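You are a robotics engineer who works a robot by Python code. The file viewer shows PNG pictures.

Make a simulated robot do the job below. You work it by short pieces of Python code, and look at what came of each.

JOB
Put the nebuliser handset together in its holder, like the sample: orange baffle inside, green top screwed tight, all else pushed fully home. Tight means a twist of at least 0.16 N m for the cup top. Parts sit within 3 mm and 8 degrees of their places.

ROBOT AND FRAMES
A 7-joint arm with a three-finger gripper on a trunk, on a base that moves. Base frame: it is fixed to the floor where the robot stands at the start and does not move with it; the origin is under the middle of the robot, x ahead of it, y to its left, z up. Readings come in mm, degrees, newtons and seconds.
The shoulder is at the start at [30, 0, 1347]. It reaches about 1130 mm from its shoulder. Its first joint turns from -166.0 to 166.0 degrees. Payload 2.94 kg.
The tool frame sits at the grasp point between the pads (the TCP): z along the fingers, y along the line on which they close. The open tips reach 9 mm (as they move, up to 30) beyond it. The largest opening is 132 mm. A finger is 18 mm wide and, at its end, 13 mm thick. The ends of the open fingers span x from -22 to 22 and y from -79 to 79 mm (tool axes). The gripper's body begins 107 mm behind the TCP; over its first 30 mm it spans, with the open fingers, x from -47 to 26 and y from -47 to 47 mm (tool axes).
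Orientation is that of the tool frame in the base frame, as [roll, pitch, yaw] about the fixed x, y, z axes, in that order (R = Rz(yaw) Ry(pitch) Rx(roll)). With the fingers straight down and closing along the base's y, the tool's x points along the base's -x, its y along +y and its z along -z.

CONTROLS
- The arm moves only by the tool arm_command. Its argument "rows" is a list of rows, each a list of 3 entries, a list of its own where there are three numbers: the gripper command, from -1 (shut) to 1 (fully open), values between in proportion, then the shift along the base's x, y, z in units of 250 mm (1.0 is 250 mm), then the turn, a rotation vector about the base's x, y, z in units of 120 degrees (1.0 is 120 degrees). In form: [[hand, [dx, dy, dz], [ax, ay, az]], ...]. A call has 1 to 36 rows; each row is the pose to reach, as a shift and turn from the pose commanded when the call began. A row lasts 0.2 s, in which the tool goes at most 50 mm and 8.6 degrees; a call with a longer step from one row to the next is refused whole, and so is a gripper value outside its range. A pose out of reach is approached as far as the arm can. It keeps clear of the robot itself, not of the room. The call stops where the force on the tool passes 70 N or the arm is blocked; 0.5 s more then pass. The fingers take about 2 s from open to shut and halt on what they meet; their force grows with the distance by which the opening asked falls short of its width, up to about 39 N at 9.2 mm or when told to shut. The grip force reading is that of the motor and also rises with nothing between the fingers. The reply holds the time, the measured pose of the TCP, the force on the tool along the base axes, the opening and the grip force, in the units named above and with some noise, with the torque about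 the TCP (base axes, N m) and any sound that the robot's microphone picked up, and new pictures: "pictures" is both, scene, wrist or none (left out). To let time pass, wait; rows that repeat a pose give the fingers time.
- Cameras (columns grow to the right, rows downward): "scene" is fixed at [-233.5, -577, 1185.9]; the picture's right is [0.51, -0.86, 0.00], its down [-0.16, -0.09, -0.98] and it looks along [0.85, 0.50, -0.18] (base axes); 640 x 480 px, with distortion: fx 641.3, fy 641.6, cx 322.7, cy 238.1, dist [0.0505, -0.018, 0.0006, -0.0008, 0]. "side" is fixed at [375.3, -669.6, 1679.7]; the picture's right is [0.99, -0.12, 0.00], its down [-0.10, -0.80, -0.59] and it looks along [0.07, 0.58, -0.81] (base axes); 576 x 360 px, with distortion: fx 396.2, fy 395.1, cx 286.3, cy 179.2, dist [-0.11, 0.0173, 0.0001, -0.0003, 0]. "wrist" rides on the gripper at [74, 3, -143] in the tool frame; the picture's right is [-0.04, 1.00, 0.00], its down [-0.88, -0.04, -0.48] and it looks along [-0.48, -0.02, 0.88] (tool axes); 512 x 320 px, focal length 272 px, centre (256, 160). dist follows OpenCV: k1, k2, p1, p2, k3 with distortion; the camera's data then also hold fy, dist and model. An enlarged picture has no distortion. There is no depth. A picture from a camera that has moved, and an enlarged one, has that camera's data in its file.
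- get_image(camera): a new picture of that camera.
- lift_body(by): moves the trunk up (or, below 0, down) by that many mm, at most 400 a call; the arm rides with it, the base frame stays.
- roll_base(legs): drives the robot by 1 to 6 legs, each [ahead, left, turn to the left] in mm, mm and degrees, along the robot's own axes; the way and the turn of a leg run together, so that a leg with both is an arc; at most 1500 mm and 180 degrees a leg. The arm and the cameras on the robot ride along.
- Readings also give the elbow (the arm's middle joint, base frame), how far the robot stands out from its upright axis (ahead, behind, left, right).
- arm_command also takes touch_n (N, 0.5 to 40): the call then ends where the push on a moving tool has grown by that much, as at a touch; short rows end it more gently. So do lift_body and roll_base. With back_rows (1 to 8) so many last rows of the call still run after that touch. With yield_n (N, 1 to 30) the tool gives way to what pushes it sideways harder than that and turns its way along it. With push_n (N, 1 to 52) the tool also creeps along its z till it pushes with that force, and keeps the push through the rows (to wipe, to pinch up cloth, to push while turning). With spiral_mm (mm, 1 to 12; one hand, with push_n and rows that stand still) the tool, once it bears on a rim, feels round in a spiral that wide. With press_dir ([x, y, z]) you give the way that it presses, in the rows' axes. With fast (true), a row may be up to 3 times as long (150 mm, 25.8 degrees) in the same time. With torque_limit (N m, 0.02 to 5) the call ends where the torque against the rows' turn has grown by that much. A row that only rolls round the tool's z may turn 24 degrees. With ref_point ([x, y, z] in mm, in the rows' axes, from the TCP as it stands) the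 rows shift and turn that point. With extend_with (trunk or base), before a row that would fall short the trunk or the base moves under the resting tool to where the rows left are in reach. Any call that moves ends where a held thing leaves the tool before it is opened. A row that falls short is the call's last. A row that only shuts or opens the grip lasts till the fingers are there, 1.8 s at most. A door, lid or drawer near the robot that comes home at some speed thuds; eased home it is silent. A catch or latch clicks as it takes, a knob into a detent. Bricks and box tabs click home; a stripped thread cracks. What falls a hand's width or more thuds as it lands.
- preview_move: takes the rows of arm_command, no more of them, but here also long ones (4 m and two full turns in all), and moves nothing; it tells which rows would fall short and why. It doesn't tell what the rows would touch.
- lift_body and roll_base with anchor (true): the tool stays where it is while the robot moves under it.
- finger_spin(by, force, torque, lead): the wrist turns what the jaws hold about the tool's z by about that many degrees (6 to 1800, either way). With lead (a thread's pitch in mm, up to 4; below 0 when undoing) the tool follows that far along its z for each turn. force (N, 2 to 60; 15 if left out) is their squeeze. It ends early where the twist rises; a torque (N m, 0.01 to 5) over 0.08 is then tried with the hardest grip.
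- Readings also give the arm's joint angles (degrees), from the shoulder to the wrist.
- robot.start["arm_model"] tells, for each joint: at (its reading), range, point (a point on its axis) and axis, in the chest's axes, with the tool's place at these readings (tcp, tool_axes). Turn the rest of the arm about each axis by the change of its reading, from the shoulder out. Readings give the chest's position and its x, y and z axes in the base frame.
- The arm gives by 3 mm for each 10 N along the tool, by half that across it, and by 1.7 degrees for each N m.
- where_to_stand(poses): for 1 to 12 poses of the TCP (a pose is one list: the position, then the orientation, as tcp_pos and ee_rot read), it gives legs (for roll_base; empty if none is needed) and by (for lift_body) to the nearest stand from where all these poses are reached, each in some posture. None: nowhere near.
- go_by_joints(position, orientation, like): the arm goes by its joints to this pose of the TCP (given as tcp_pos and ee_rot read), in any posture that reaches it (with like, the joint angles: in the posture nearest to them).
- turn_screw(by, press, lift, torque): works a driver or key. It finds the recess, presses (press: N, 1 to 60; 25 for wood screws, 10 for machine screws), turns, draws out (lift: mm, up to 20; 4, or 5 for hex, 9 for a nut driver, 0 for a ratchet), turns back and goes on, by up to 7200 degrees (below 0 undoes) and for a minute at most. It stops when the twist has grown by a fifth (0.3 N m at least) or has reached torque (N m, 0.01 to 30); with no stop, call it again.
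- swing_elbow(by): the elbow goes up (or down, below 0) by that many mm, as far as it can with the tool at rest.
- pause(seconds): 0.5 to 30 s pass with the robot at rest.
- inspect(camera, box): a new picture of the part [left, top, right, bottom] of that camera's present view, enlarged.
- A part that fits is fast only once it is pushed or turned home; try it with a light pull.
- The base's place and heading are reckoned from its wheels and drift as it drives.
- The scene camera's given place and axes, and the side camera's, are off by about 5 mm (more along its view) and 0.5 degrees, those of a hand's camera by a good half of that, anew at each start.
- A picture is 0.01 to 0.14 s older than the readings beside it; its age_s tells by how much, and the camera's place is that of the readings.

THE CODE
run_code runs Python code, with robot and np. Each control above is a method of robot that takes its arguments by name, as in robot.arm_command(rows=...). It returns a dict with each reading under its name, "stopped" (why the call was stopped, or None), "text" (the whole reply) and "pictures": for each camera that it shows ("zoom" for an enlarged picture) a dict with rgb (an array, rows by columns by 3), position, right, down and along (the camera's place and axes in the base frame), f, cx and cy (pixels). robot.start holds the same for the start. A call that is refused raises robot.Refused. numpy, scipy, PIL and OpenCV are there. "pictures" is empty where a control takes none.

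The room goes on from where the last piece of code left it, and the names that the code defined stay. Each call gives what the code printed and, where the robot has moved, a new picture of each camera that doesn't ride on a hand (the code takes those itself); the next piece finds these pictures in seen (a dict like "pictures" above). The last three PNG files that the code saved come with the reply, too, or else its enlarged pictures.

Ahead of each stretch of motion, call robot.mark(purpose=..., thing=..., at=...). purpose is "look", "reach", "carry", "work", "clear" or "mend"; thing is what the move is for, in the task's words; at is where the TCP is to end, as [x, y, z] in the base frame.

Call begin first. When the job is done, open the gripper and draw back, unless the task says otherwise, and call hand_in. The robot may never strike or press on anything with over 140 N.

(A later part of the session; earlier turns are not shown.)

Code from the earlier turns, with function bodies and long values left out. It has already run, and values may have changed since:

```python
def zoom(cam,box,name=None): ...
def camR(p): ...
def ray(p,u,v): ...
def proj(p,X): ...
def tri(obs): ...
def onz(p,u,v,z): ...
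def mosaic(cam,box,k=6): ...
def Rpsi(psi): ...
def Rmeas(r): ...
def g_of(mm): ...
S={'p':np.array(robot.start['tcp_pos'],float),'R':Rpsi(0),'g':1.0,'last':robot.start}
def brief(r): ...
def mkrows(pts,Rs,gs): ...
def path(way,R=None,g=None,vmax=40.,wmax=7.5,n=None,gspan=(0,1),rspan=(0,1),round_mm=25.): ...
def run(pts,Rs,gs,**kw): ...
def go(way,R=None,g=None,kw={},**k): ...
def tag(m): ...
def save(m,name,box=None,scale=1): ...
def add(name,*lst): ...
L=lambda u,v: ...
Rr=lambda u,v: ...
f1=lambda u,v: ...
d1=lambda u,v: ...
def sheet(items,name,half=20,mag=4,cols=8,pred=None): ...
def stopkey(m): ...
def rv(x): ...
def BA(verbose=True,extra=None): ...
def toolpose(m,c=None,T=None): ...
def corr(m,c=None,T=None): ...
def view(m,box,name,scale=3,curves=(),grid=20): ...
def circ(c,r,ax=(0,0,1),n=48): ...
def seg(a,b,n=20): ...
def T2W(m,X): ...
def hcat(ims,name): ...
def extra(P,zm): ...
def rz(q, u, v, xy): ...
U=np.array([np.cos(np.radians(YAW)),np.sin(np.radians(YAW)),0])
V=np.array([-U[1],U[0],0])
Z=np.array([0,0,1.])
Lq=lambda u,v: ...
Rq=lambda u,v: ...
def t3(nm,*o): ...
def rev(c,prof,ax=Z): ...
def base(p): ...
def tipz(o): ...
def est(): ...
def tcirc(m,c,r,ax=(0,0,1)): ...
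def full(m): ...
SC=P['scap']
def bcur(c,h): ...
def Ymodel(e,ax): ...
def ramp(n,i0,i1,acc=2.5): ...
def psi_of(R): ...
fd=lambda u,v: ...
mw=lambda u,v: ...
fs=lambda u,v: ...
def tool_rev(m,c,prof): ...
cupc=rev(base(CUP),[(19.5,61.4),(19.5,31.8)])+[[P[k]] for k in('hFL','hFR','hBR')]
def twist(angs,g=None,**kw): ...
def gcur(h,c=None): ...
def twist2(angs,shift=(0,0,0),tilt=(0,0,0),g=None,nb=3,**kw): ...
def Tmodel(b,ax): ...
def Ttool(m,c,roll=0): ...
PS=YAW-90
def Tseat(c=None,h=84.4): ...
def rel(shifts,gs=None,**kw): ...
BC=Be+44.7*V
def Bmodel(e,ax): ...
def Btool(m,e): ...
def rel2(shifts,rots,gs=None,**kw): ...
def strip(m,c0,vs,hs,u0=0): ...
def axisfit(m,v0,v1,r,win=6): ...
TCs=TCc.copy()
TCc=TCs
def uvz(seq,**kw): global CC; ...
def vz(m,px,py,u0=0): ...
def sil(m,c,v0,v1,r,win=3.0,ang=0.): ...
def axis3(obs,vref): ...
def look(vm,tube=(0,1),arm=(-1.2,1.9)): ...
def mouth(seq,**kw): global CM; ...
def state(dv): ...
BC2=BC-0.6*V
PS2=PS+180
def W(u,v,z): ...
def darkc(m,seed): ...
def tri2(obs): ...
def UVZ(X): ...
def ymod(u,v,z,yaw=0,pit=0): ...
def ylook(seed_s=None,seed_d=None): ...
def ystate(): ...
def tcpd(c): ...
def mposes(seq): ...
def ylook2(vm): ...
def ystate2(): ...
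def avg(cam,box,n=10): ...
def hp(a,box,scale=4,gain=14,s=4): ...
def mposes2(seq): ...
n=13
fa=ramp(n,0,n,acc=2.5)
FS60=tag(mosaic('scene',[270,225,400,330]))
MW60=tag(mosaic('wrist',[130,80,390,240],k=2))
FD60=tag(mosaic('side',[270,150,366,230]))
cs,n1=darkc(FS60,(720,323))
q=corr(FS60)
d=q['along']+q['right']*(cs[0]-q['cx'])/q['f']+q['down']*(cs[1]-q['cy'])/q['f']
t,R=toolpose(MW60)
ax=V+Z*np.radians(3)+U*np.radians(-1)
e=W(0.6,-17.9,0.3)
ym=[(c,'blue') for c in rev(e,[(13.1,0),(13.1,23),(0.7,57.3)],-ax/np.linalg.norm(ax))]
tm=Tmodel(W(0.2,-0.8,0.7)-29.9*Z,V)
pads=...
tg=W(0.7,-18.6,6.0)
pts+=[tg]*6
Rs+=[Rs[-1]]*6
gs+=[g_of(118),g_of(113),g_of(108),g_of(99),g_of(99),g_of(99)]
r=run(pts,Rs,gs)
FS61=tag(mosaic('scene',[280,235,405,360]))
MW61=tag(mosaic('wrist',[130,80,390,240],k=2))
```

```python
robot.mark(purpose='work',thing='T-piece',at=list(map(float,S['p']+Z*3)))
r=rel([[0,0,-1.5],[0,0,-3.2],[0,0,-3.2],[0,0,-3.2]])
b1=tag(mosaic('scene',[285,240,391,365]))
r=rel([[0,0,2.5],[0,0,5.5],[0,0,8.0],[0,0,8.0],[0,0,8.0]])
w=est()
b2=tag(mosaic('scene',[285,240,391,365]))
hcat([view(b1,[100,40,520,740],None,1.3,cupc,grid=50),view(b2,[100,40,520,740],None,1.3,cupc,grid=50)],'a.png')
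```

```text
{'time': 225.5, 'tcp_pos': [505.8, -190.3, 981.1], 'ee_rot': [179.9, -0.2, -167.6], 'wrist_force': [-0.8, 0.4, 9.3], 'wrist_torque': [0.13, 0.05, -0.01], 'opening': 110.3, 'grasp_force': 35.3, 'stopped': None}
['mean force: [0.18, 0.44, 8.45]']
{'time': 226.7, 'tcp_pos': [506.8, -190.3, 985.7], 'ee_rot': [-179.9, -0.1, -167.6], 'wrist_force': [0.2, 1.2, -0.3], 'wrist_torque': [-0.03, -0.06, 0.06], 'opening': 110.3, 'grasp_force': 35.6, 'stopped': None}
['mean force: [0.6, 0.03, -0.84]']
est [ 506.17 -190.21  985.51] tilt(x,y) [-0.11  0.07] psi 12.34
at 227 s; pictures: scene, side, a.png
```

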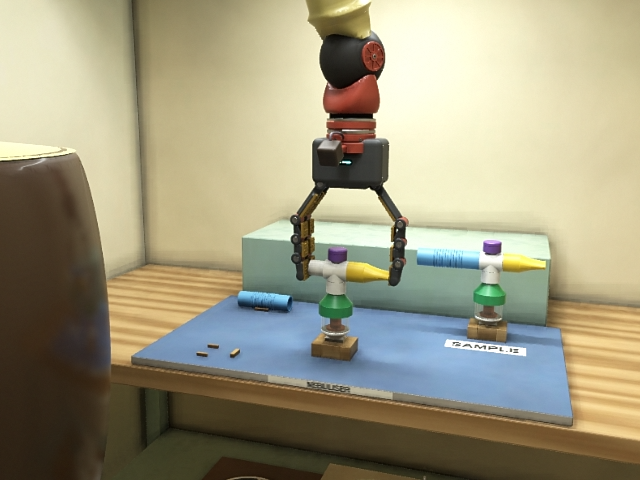

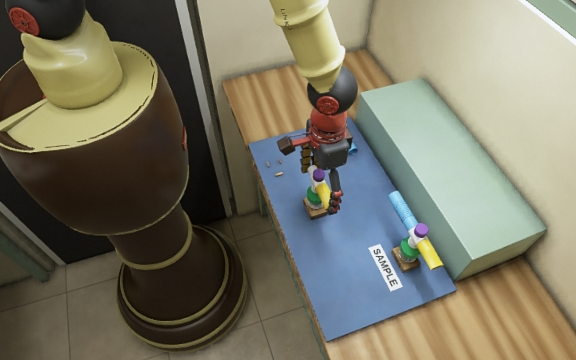

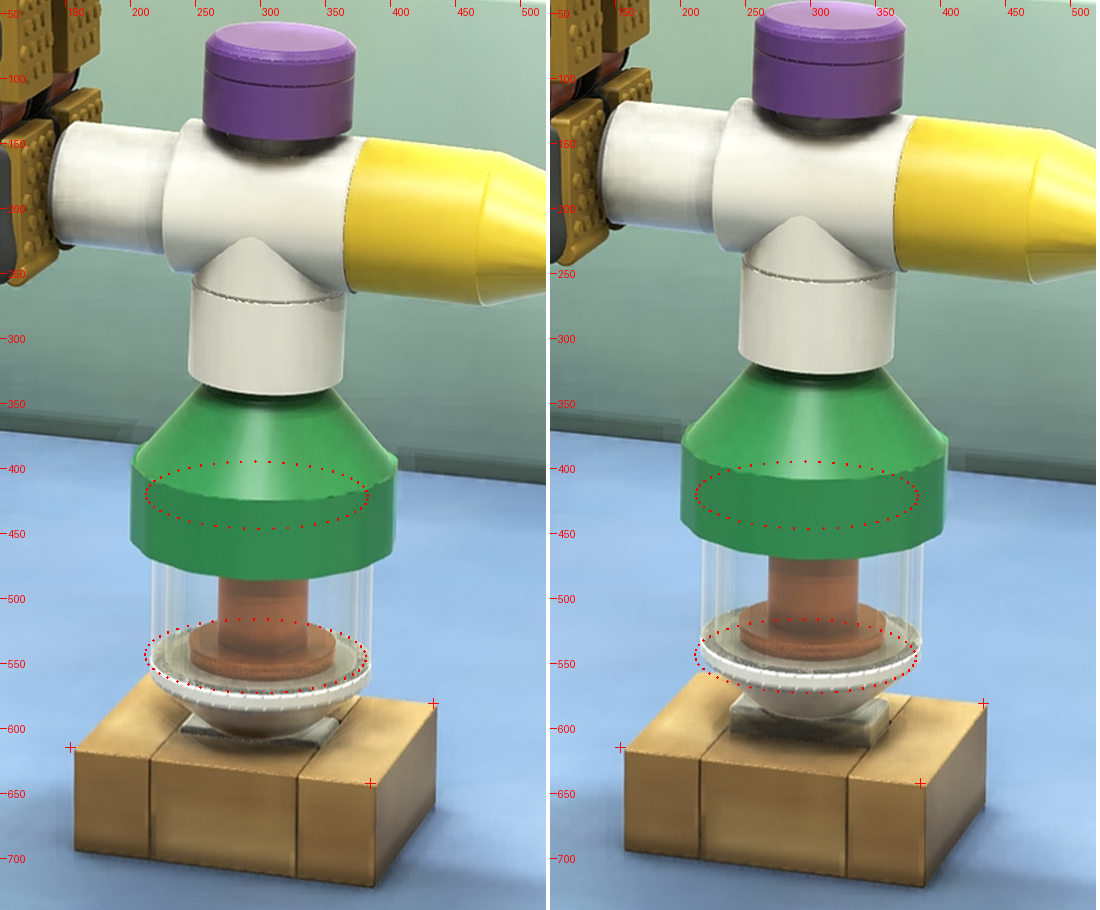

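```python
print('BC',BC,'BC2',BC2,UVZ(BC))
p0=S['p'].copy();R0=S['R'];g0=S['g']
GB=np.array(BC,float);GB[2]=897.4
robot.mark(purpose='clear',thing='T-piece',at=list(map(float,p0+Z*45)))
r=run([p0-Z*2.8,p0-Z*4.8,p0-Z*4.8,p0-Z*4.8],[R0]*4,[g0,g0,g_of(118),g_of(128)])
print([l for l in r['text'].split('\n') if l.startswith(('heard','mean'))])
n=18
pts,_,_=path([W(2,-18,62),W(70,70,62),GB+Z*95,GB+Z*40],n=n,round_mm=30)
fa=ramp(n,2,16,acc=2.5);Rs=[Rpsi(12.4+(PS-12.4)*f) for f in fa]
gs=[g_of(float(np.interp(i,[0,4,12],[128,128,44]))) for i in range(n)]
print([(round((p-TCc)@U),round((p-TCc)@V),round(p[2]-TCc[2]),round(psi_of(R)),round((g+1)*66)) for p,R,g in zip(pts,Rs,gs)])
robot.mark(purpose='reach',thing='blue tube',at=list(map(float,GB+Z*40)))
r=run(pts,Rs,gs)
w=est()
MW62=tag(mosaic('wrist',[190,60,330,260],k=4));FS62=tag(mosaic('scene',[215,250,322,330]));FS63=tag(mosaic('scene',[285,240,400,365]))
bm=Bmodel(BC-45*V,V)
hcat([view(MW62,full(MW62),None,1.0,bm,grid=50),view(FS62,full(FS62),None,1.4,bm,grid=50)],'a.png')
view(FS63,full(FS63),'b.png',1.4,cupc,grid=50);print(axisfit(FS63,20,32,10.9),axisfit(FS63,-37,-22,13.1))
```

```text
BC [620.55  29.11 874.61] BC2 [620.68  28.53 874.61] [ 159.74  170.03 -100.84]
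{'time': 228.4, 'tcp_pos': [505.6, -190.4, 981.9], 'ee_rot': [-179.9, -0.2, -167.6], 'wrist_force': [0.4, 0.7, 0.3], 'wrist_torque': [0.03, -0.02, -0.01], 'opening': 127.8, 'grasp_force': 0.0, 'stopped': None}
['mean force: [0.1, -0.09, -0.02]']
[(0, -19, 8, 12, 128), (1, -19, 17, 12, 128), (1, -19, 31, 10, 128), (3, -16, 48, 4, 128), (14, -3, 61, -4, 128), (29, 17, 62, -11, 118), (45, 38, 62, -18, 107), (62, 60, 61, -25, 96), (80, 81, 56, -33, 86), (99, 102, 48, -40, 76), (116, 122, 39, -47, 65), (133, 140, 30, -54, 54), (148, 157, 21, -61, 44), (158, 168, 5, -69, 44), (160, 170, -12, -75, 44), (160, 170, -26, -77, 44), (160, 170, -35, -77, 44), (160, 170, -38, -77, 44)]
{'time': 233.2, 'tcp_pos': [621.6, 28.6, 937.7], 'ee_rot': [-179.6, 0.5, 102.7], 'wrist_force': [0.5, 0.2, -0.4], 'wrist_torque': [0.02, 0.04, -0.03], 'opening': 43.4, 'grasp_force': 0.1, 'stopped': None}
est [621.02  28.68 937.28] tilt(x,y) [-0.53  0.28] psi -77.21
(np.float64(1.19), np.float64(0.63), np.float64(0.02)) (np.float64(4.19), np.float64(0.0), np.float64(0.02))
at 233 s; pictures: scene, side, a.png, b.png
```

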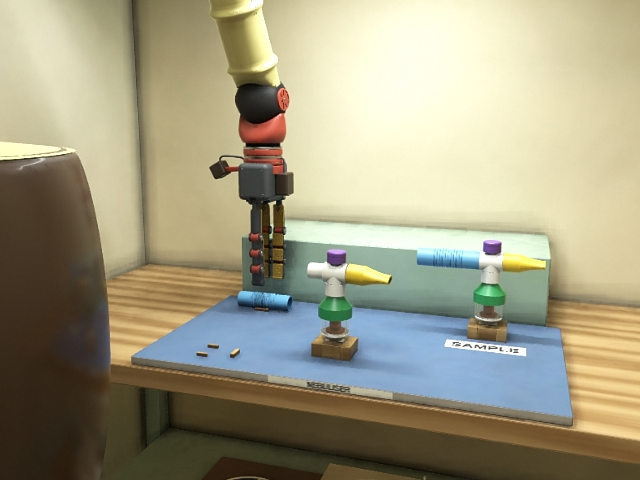

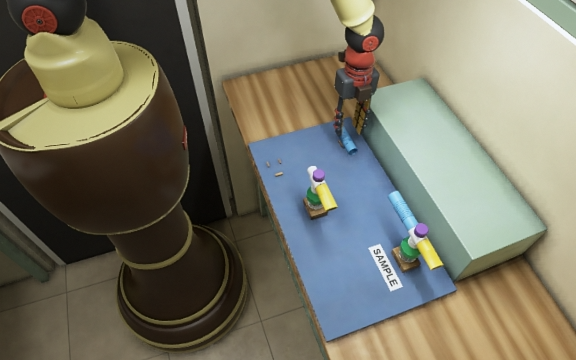

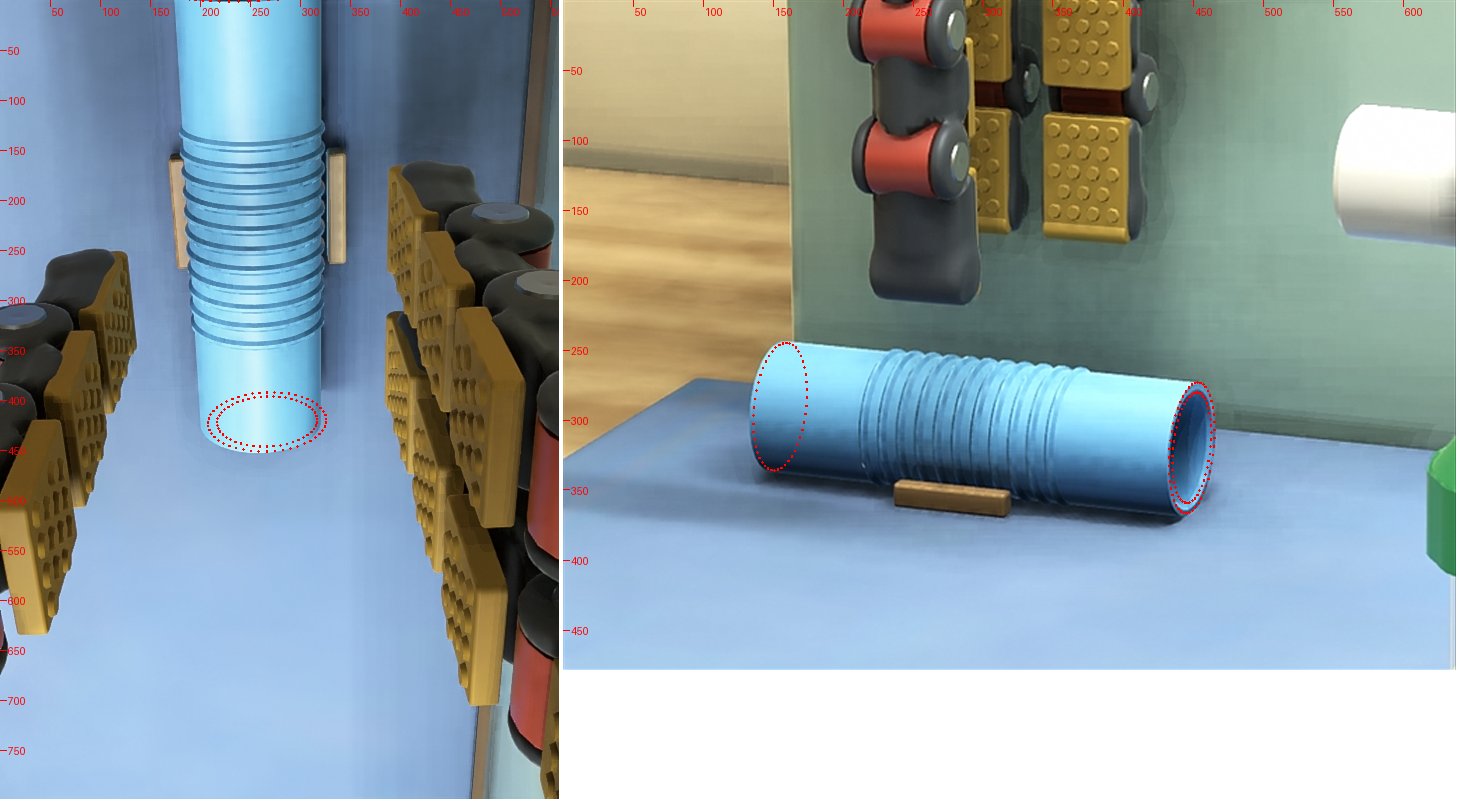

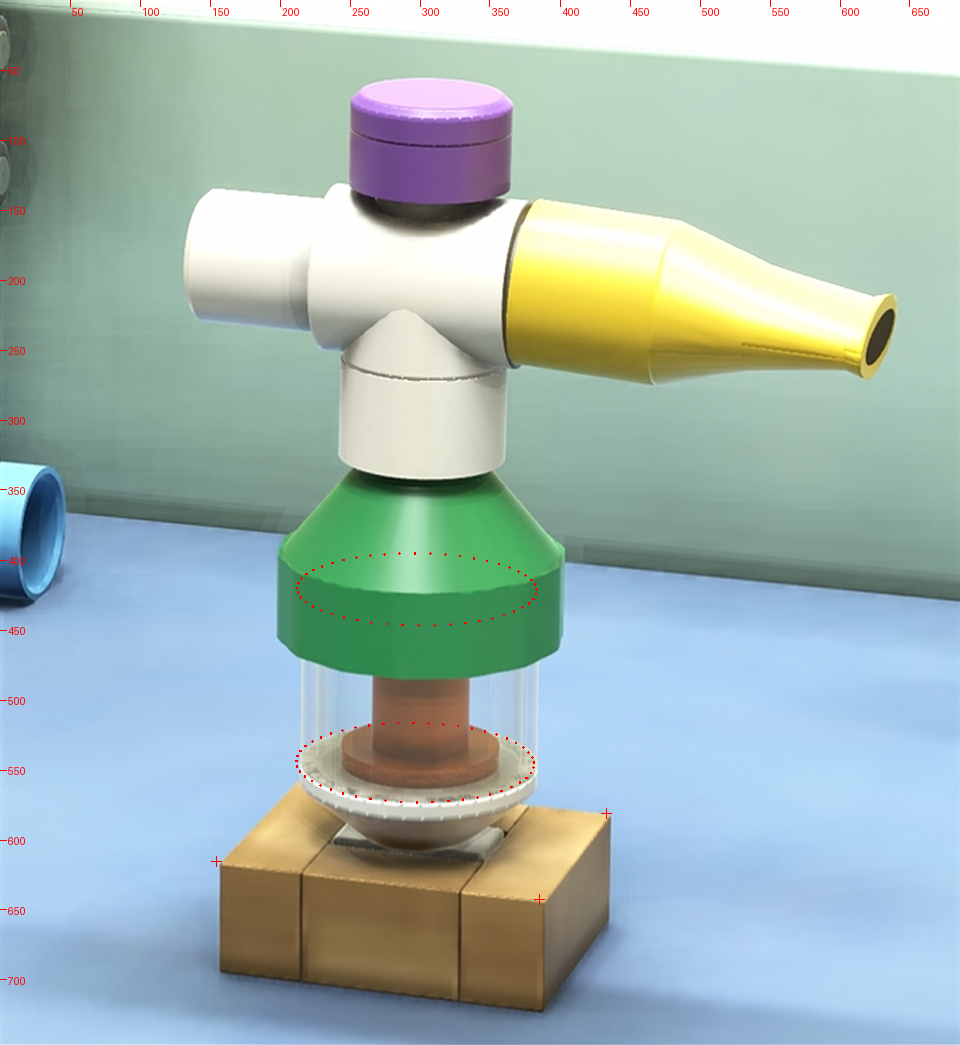

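```python
BC3=BC-1.2*U+0.2*V
G=BC3-16*V;G[2]=897.6
robot.mark(purpose='reach',thing='blue tube',at=list(map(float,G)))
pts,Rs,gs=path([G+Z*16,G],Rpsi(PS),g_of(38),n=6,round_mm=12)
pts+= [G]*2;Rs+=[Rs[-1]]*2;gs+=[g_of(14),g_of(14)]
r=run(pts,Rs,gs)
w=est()
MW64=tag(mosaic('wrist',[205,50,320,225],k=4));FS64=tag(mosaic('scene',[215,250,322,330]))
t,R=toolpose(MW64);dB=BC3-45*V-t;print('mouth rel TCP',dB@U,dB@V,dB[2])
bm=Bmodel(BC3-45*V,V)
hcat([view(MW64,full(MW64),None,1.2,bm,grid=50),view(FS64,full(FS64),None,1.4,bm,grid=50)],'a.png')
```

```text
{'time': 236.0, 'tcp_pos': [621.6, 15.4, 898.9], 'ee_rot': [180.0, -0.2, 102.3], 'wrist_force': [-0.2, 0.8, 0.2], 'wrist_torque': [0.04, -0.01, -0.01], 'opening': 25.4, 'grasp_force': 38.6, 'stopped': None}
est [621.77  14.24 898.44] tilt(x,y) [0.2  0.05] psi -77.65
mouth rel TCP 0.8462761460991691 -30.017710462697256 -23.830517340607003
at 236 s; pictures: scene, side, a.png
```

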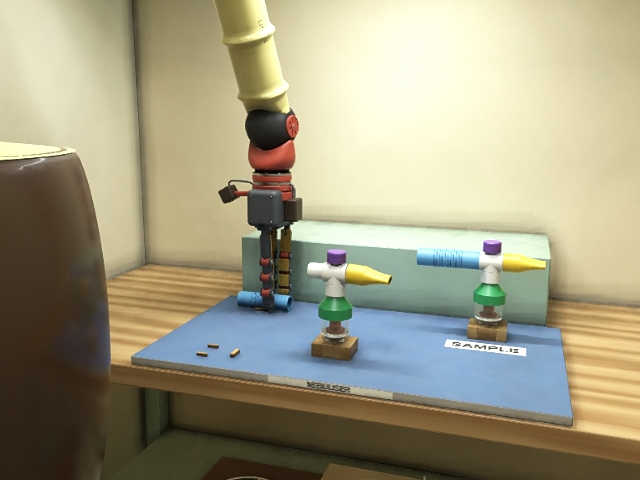

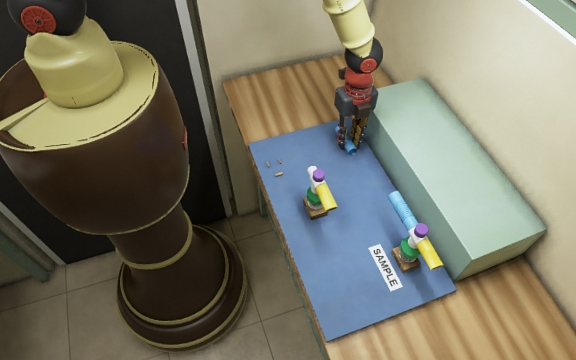

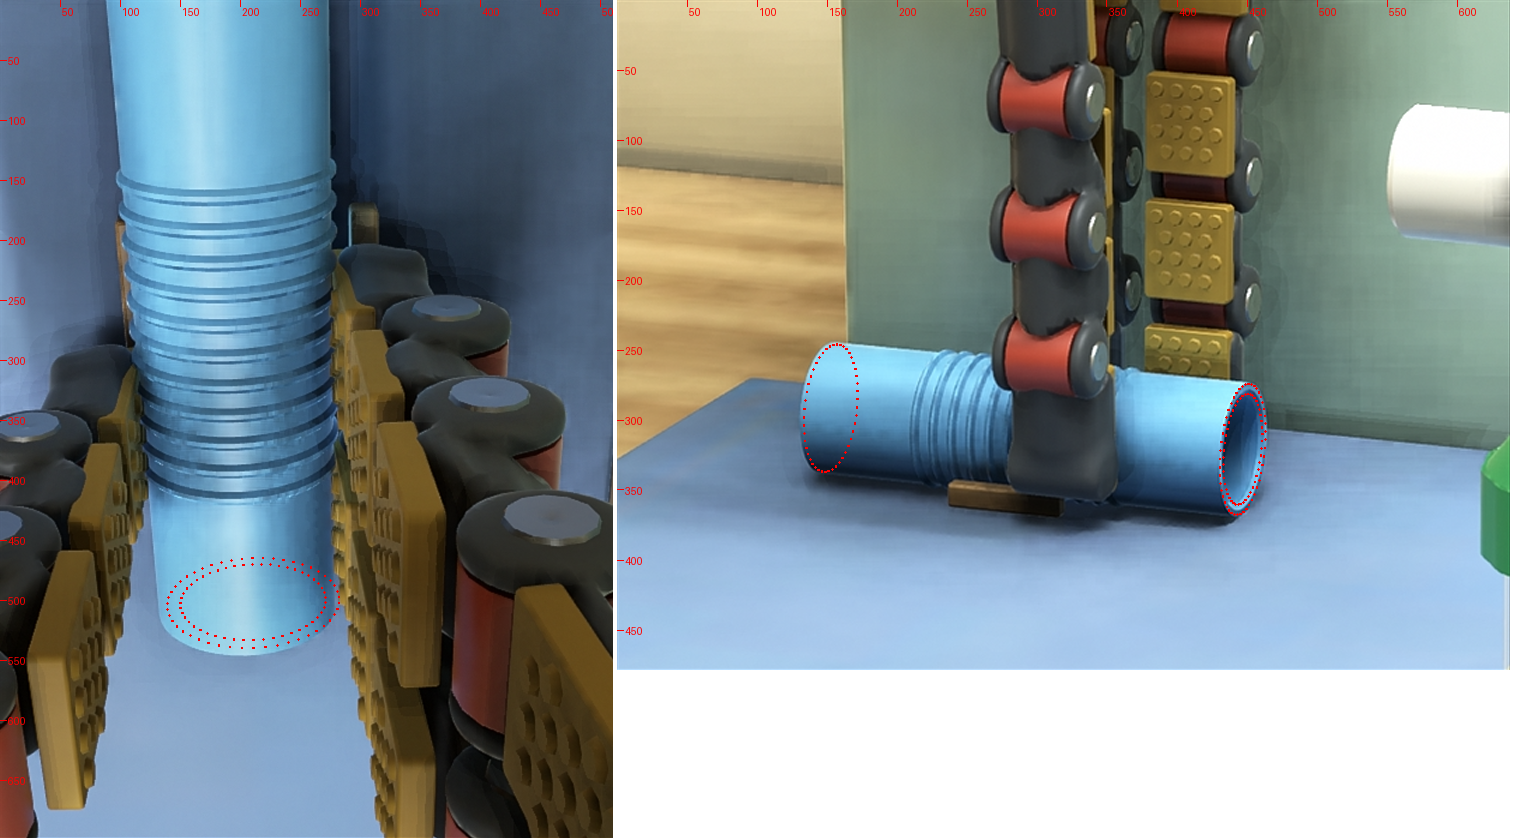

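```python
MB=U*-0.2+V*-30.8+Z*-23.4
t,R=toolpose(MW64);MBt=R.inv().apply(MB);ABt=R.inv().apply(-V)
tg=W(-0.2,41.6,0.6)-rv(U*1.2).apply(MB)
robot.mark(purpose='carry',thing='blue tube',at=list(map(float,tg)))
p0=S['p'].copy()
pts,Rs,gs=path([p0+Z*45,W(60,125,22),W(0,92,24),tg],rv(U*1.2)*Rpsi(PS),n=15,round_mm=28)
print([ (round((p-TCc)@U),round((p-TCc)@V),round(p[2]-TCc[2])) for p in pts])
r=run(pts,Rs,gs)
def blook():
    w=est()
    a=tag(mosaic('wrist',[215,140,300,245],k=6));b=tag(mosaic('scene',[255,240,362,320]))
    t,R=toolpose(a);e=t+R.apply(MBt);ax=R.apply(ABt);print('mouth',UVZ(e),np.round(np.degrees([ax@U,ax[2]]),2));um,vm,zm=UVZ(e)
    ym=[(q,'red') for q in rev(e,[(13.1,0),(13.1,25)],-ax)]
    A=axis3(sil(a,(0,1),21,29,10.9)+sil(b,(0,0.6),18.5,30,10.9,ang=1),37)
    B=axis3(sil(a,(um,zm),vm+2,vm+14,13.2)+sil(b,(um,zm),vm+4,vm+18,13.1),vm)
    print('arm',{k:float(v) for k,v in A.items()},'\ntube',{k:float(v) for k,v in B.items()})
    hcat([view(a,[80,40,420,540],None,1.8,ym,grid=50),view(b,[130,80,490,300],None,2.8,ym,grid=50)],'a.png');return a,b
a,b=blook()
```

```text
[(158, 155, -74), (158, 155, -65), (158, 155, -52), (153, 154, -36), (139, 149, -22), (120, 144, -11), (100, 137, 0), (80, 131, 11), (59, 123, 19), (40, 114, 23), (22, 104, 23), (8, 94, 24), (0, 84, 24), (0, 75, 25), (0, 72, 25)]
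{'time': 239.9, 'tcp_pos': [486.9, -101.0, 999.9], 'ee_rot': [179.9, -1.0, 102.3], 'wrist_force': [0.3, 0.1, -0.3], 'wrist_torque': [0.01, -0.02, -0.01], 'opening': 25.4, 'grasp_force': 38.4, 'stopped': None}
est [ 486.27 -101.8   999.03] tilt(x,y) [1.08 0.13] psi -77.66
mouth [ 0.03 41.03 -0.29] [-0.   -0.87]
arm {'u': -0.68, 'z': 0.59, 'yaw_du_dv': -0.69, 'pitch': -0.49, 'med': 0.019} 
tube {'u': 0.11, 'z': 0.21, 'yaw_du_dv': 0.02, 'pitch': 0.98, 'med': 0.018}
at 240 s; pictures: scene, side, a.png
```

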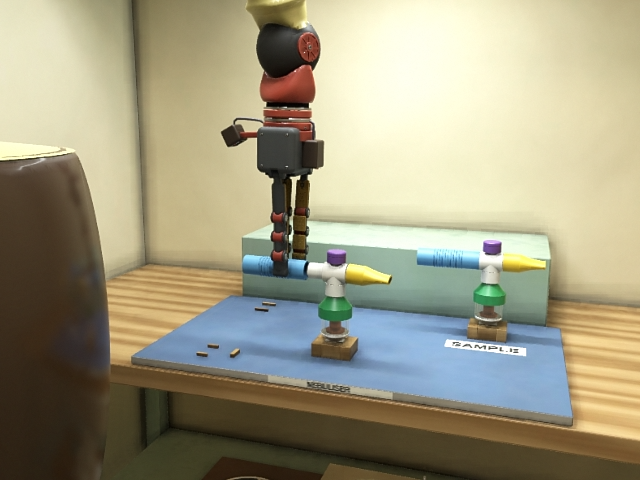

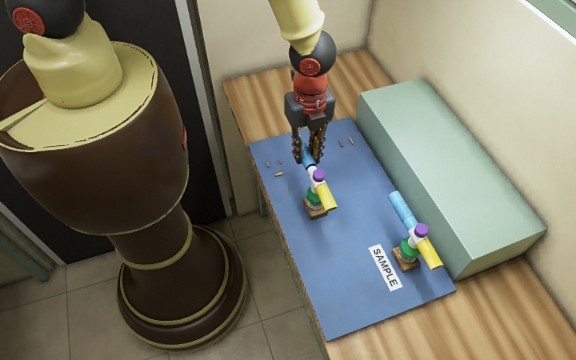

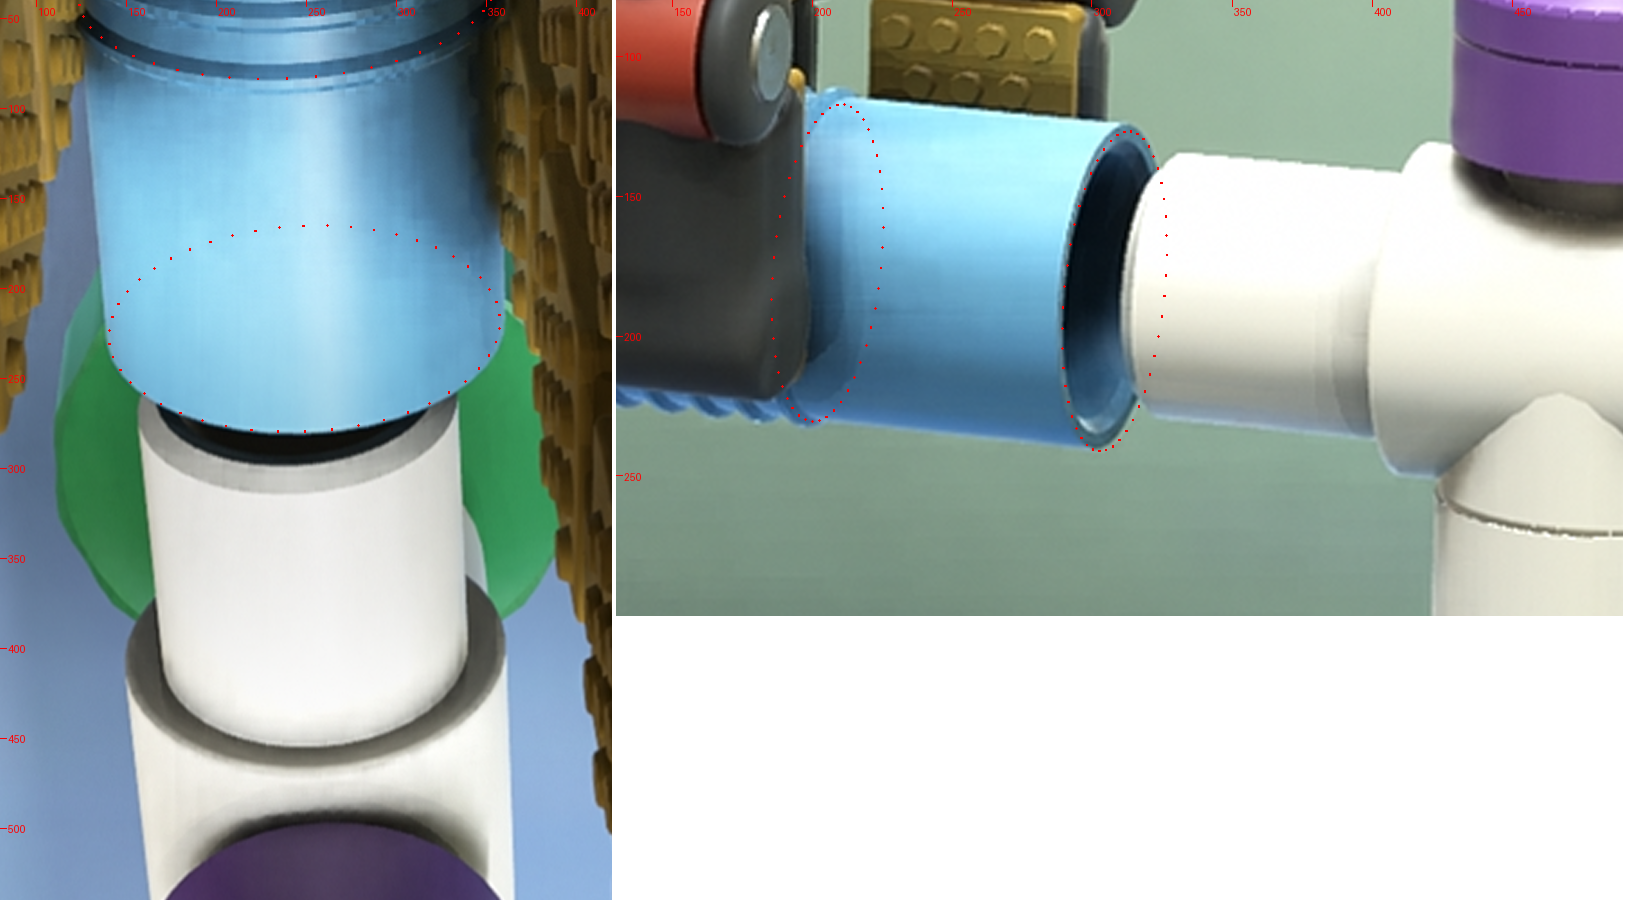

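```python
M0=MB.copy();CM=np.zeros(4)
robot.mark(purpose='work',thing='blue tube',at=list(map(float,S['p']-V*34+Z*1.3)))
seq=[[-0.6,-1.2,1.0,0],[-0.7,-3.2,1.3,0.1],[-0.7,-5.8,1.3,0.4],[-0.7,-8.4,1.7,1.1],[-0.7,-11.4,2.2,2.0],[-0.7,-14.4,2.2,2.6],[-0.7,-18.4,2.0,2.7],[-0.7,-22.4,1.8,2.8],[-0.7,-26.4,1.6,2.8],[-0.7,-30.4,1.4,3.0],[-0.7,-34.3,1.3,3.7]]
r=mouth(seq,touch_n=6)
def bstate():
    w=est();b=tag(mosaic('scene',[270,240,405,362]));a=tag(mosaic('wrist',[215,140,300,245],k=6))
    t,R=toolpose(a);e=t+R.apply(MBt);ax=R.apply(ABt)
    r=S['last'];F=np.array(r['wrist_force']);T=np.array(r['wrist_torque'])
    print('mouth',UVZ(e),'ax',np.round(np.degrees([ax@U,ax[2]]),2),'F uvz',round(F@U,1),round(F@V,1),F[2],'Tu',round(T@U,2))
    hcat([view(a,[60,40,440,580],None,1.5,grid=50),view(b,full(b),None,1.25,cupc,grid=50)],'a.png');return a,b
a,b=bstate()
```

```text
{'time': 242.5, 'tcp_pos': [494.5, -137.5, 1002.2], 'ee_rot': [179.7, -5.0, 102.7], 'wrist_force': [-0.7, 2.3, 0.6], 'wrist_torque': [0.06, 0.0, 0.03], 'opening': 25.4, 'grasp_force': 38.9, 'stopped': None}
[]
est [ 493.37 -137.72 1002.36] tilt(x,y) [5.   0.81] psi -77.32
mouth [-0.59  6.16  0.98] ax [ 0.36 -4.85] F uvz -0.2 2.4 0.6 Tu 0.06
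at 243 s; pictures: scene, side, a.png
```

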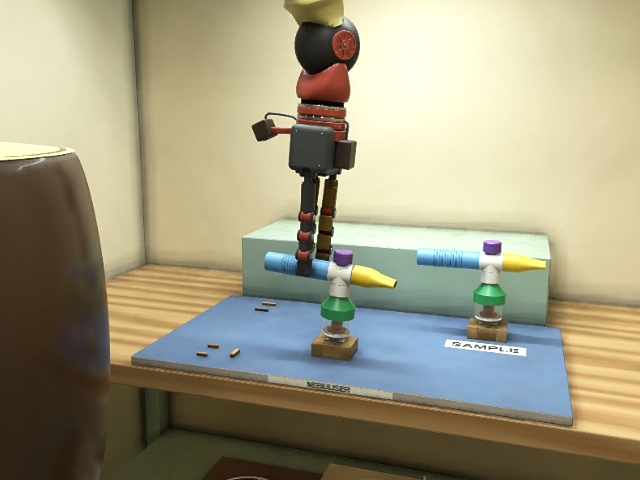

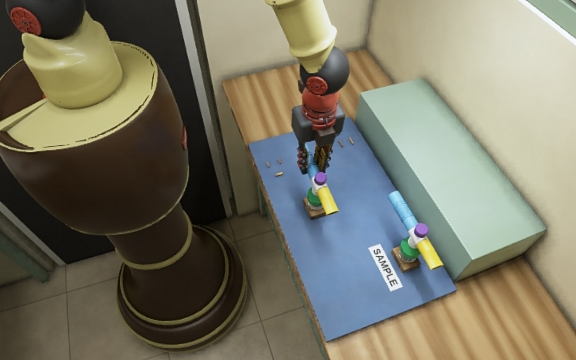

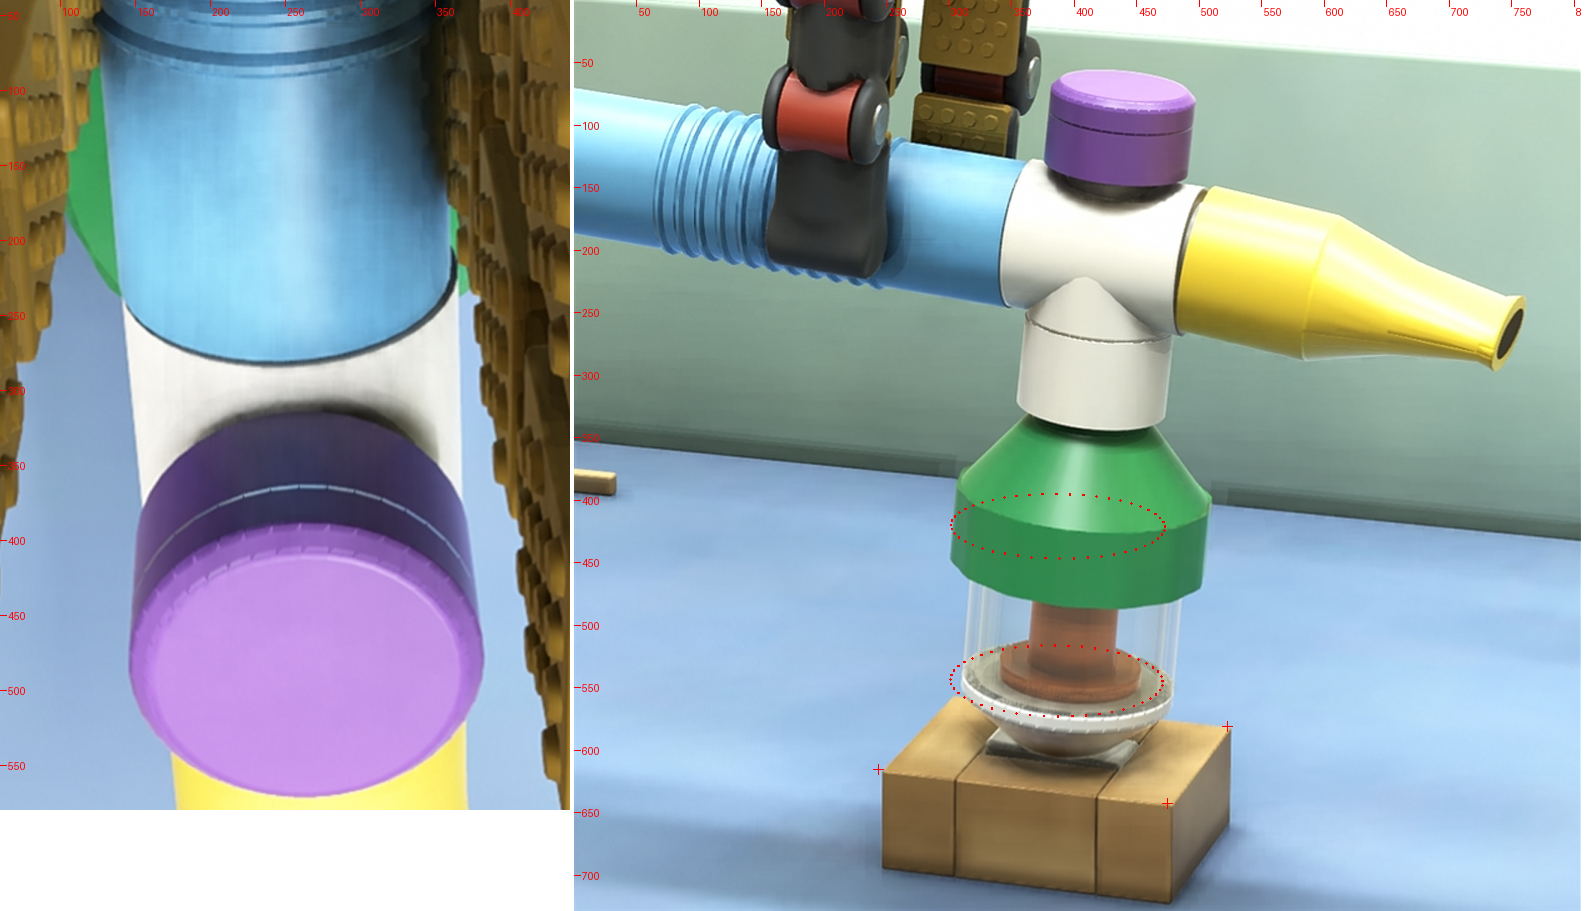

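```python
CM=np.zeros(4);g0=S['g']
r=mouth([[0,-1.6,0.2,1.0],[0,-3.2,0.3,1.9],[0,-3.2,0.3,1.9],[0,-3.2,0.3,1.9]])
a,b=bstate()
```

```text
{'time': 243.6, 'tcp_pos': [494.7, -141.3, 1004.1], 'ee_rot': [179.8, -6.9, 102.9], 'wrist_force': [-1.0, 4.4, 0.9], 'wrist_torque': [0.08, 0.03, 0.05], 'opening': 25.4, 'grasp_force': 38.8, 'stopped': None}
['mean force: [-0.64, 4.48, 0.89]']
est [ 494.38 -141.3  1004.08] tilt(x,y) [6.82 1.38] psi -77.13
mouth [-0.34  3.33  1.76] ax [ 0.54 -6.75] F uvz -0.0 4.5 0.9 Tu 0.08
at 244 s; pictures: scene, side, a.png
```

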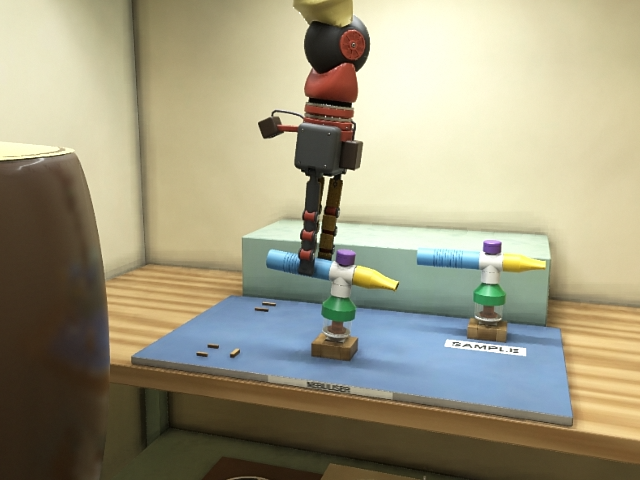

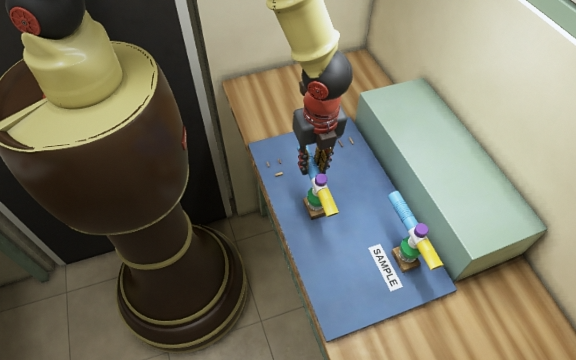

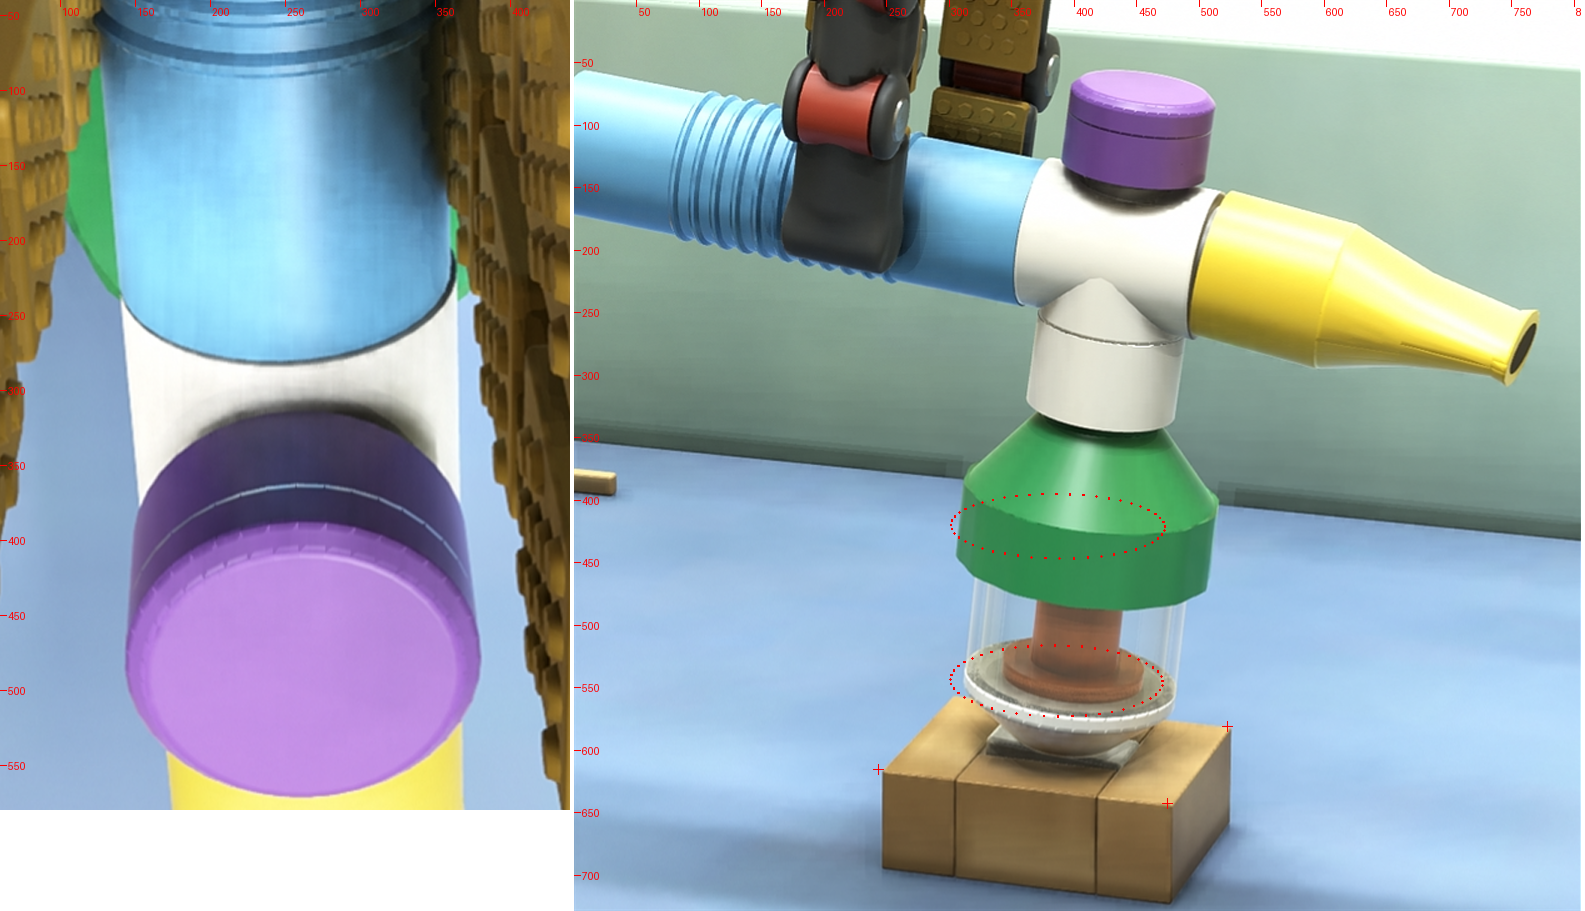

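```python
CM=np.zeros(4);g0=S['g']
robot.mark(purpose='clear',thing='blue tube',at=list(map(float,W(0,44,24))))
r=mouth([[0,2.5,0,-1.4],[0,5.5,-0.2,-2.9],[0,8.3,-0.5,-4.2],[0,10.2,-0.8,-5.1],[0,10.2,-0.8,-5.1],[0,10.2,-0.8,-5.1]],gs=[g0]*4+[g_of(36),g_of(56)])
w=est()
b=tag(mosaic('scene',[255,240,400,362]));a=tag(mosaic('wrist',[215,140,300,245],k=6))
hcat([view(a,[60,40,440,580],None,1.4,grid=50),view(b,full(b),None,1.2,cupc,grid=50)],'a.png')
```

```text
{'time': 246.0, 'tcp_pos': [492.9, -129.4, 999.2], 'ee_rot': [179.7, -1.5, 102.7], 'wrist_force': [0.1, 0.6, -1.1], 'wrist_torque': [0.0, 0.0, -0.04], 'opening': 55.6, 'grasp_force': 0.0, 'stopped': None}
['mean force: [0.17, -0.19, 0.07]']
est [ 491.79 -129.79  999.35] tilt(x,y) [1.54 0.1 ] psi -77.38
at 246 s; pictures: scene, side, a.png
```

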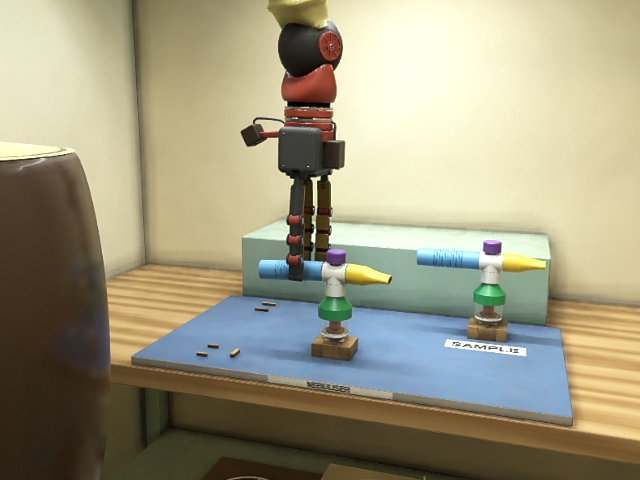

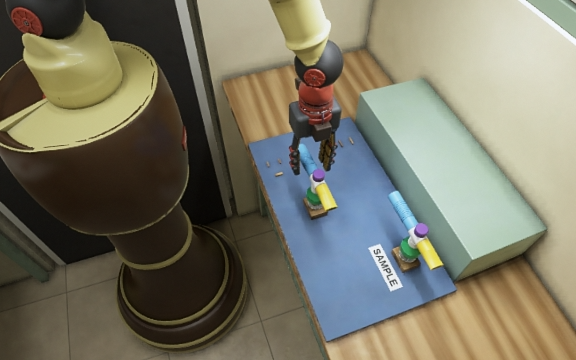

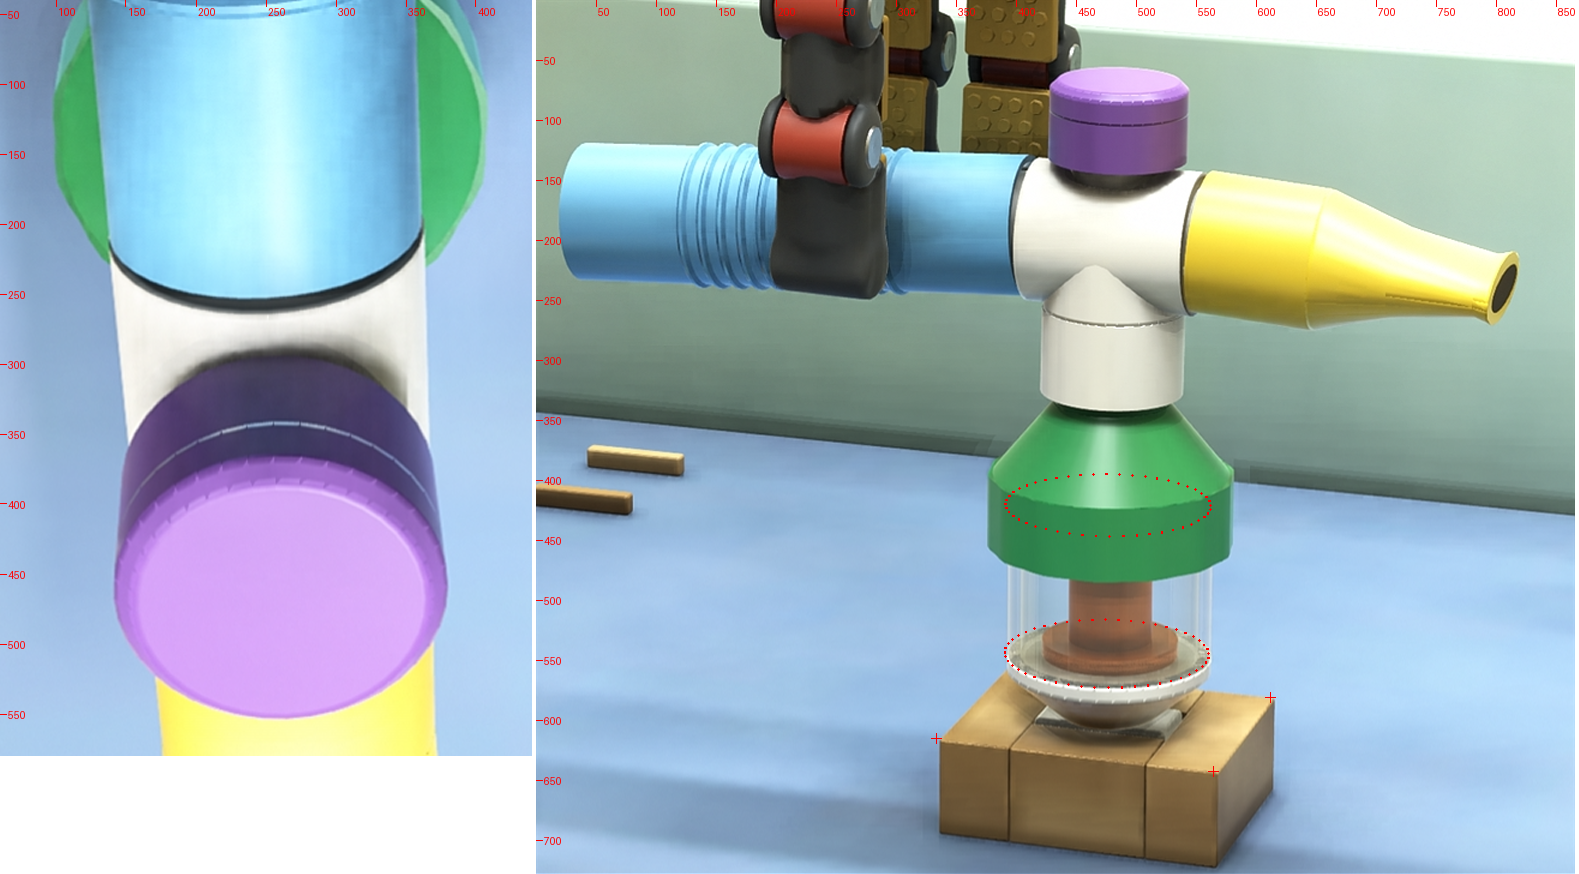

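```python
FS70=tag(mosaic('scene',[250,240,400,365]));FD70=tag(mosaic('side',[275,135,371,225]))
print('tube near',axisfit(FS70,19,36,13.1),'far',axisfit(FS70,85,102,13.1),'mouthpiece',axisfit(FS70,-37,-22,13.1))
cs,n1=darkc(FS70,tuple(np.round(proj(corr(FS70),np.array([W(1,-75.3,-3)]))[0]).astype(int)));cd,n2=darkc(FD70,tuple(np.round(proj(corr(FD70),np.array([W(1,-75.3,-3)]))[0]).astype(int)))
print('tip',UVZ(tri2([(FS70,cs),(FD70,cd)])),n1,n2)
c0=W(0,-0.9,0)
nom=Tmodel(c0-29.9*Z,V)+[(q,'blue') for q in rev(c0+V*16.45,[(13.1,0),(13.1,90)],V)+rev(c0-V*16.45,[(13.1,0),(13.1,23),(0.7,57.3)],-V)]
view(FS70,[0,30,900,440],'a.png',2,nom,grid=50)
SS=tag(mosaic('scene',[410,232,550,350]))
print('SC',SC,'TCs',TCs,UVZ(TCs))
noms=[ (np.array(c[0] if isinstance(c,tuple) else c)-c0+TCs,'red') for c in nom]
view(SS,[0,20,840,430],'b.png',2,noms,grid=50)
```

```text
tube near (np.float64(-2.73), np.float64(0.47), np.float64(0.02)) far (np.float64(-2.43), np.float64(-2.56), np.float64(0.17)) mouthpiece (np.float64(4.02), np.float64(0.02), np.float64(0.03))
tip [  0.94 -74.64  -3.77] 447 437
SC [ 679.23 -331.57 1004.82] TCs [ 501.64 -171.6   975.45] [0. 0. 0.]
at 246 s; pictures: a.png, b.png
```

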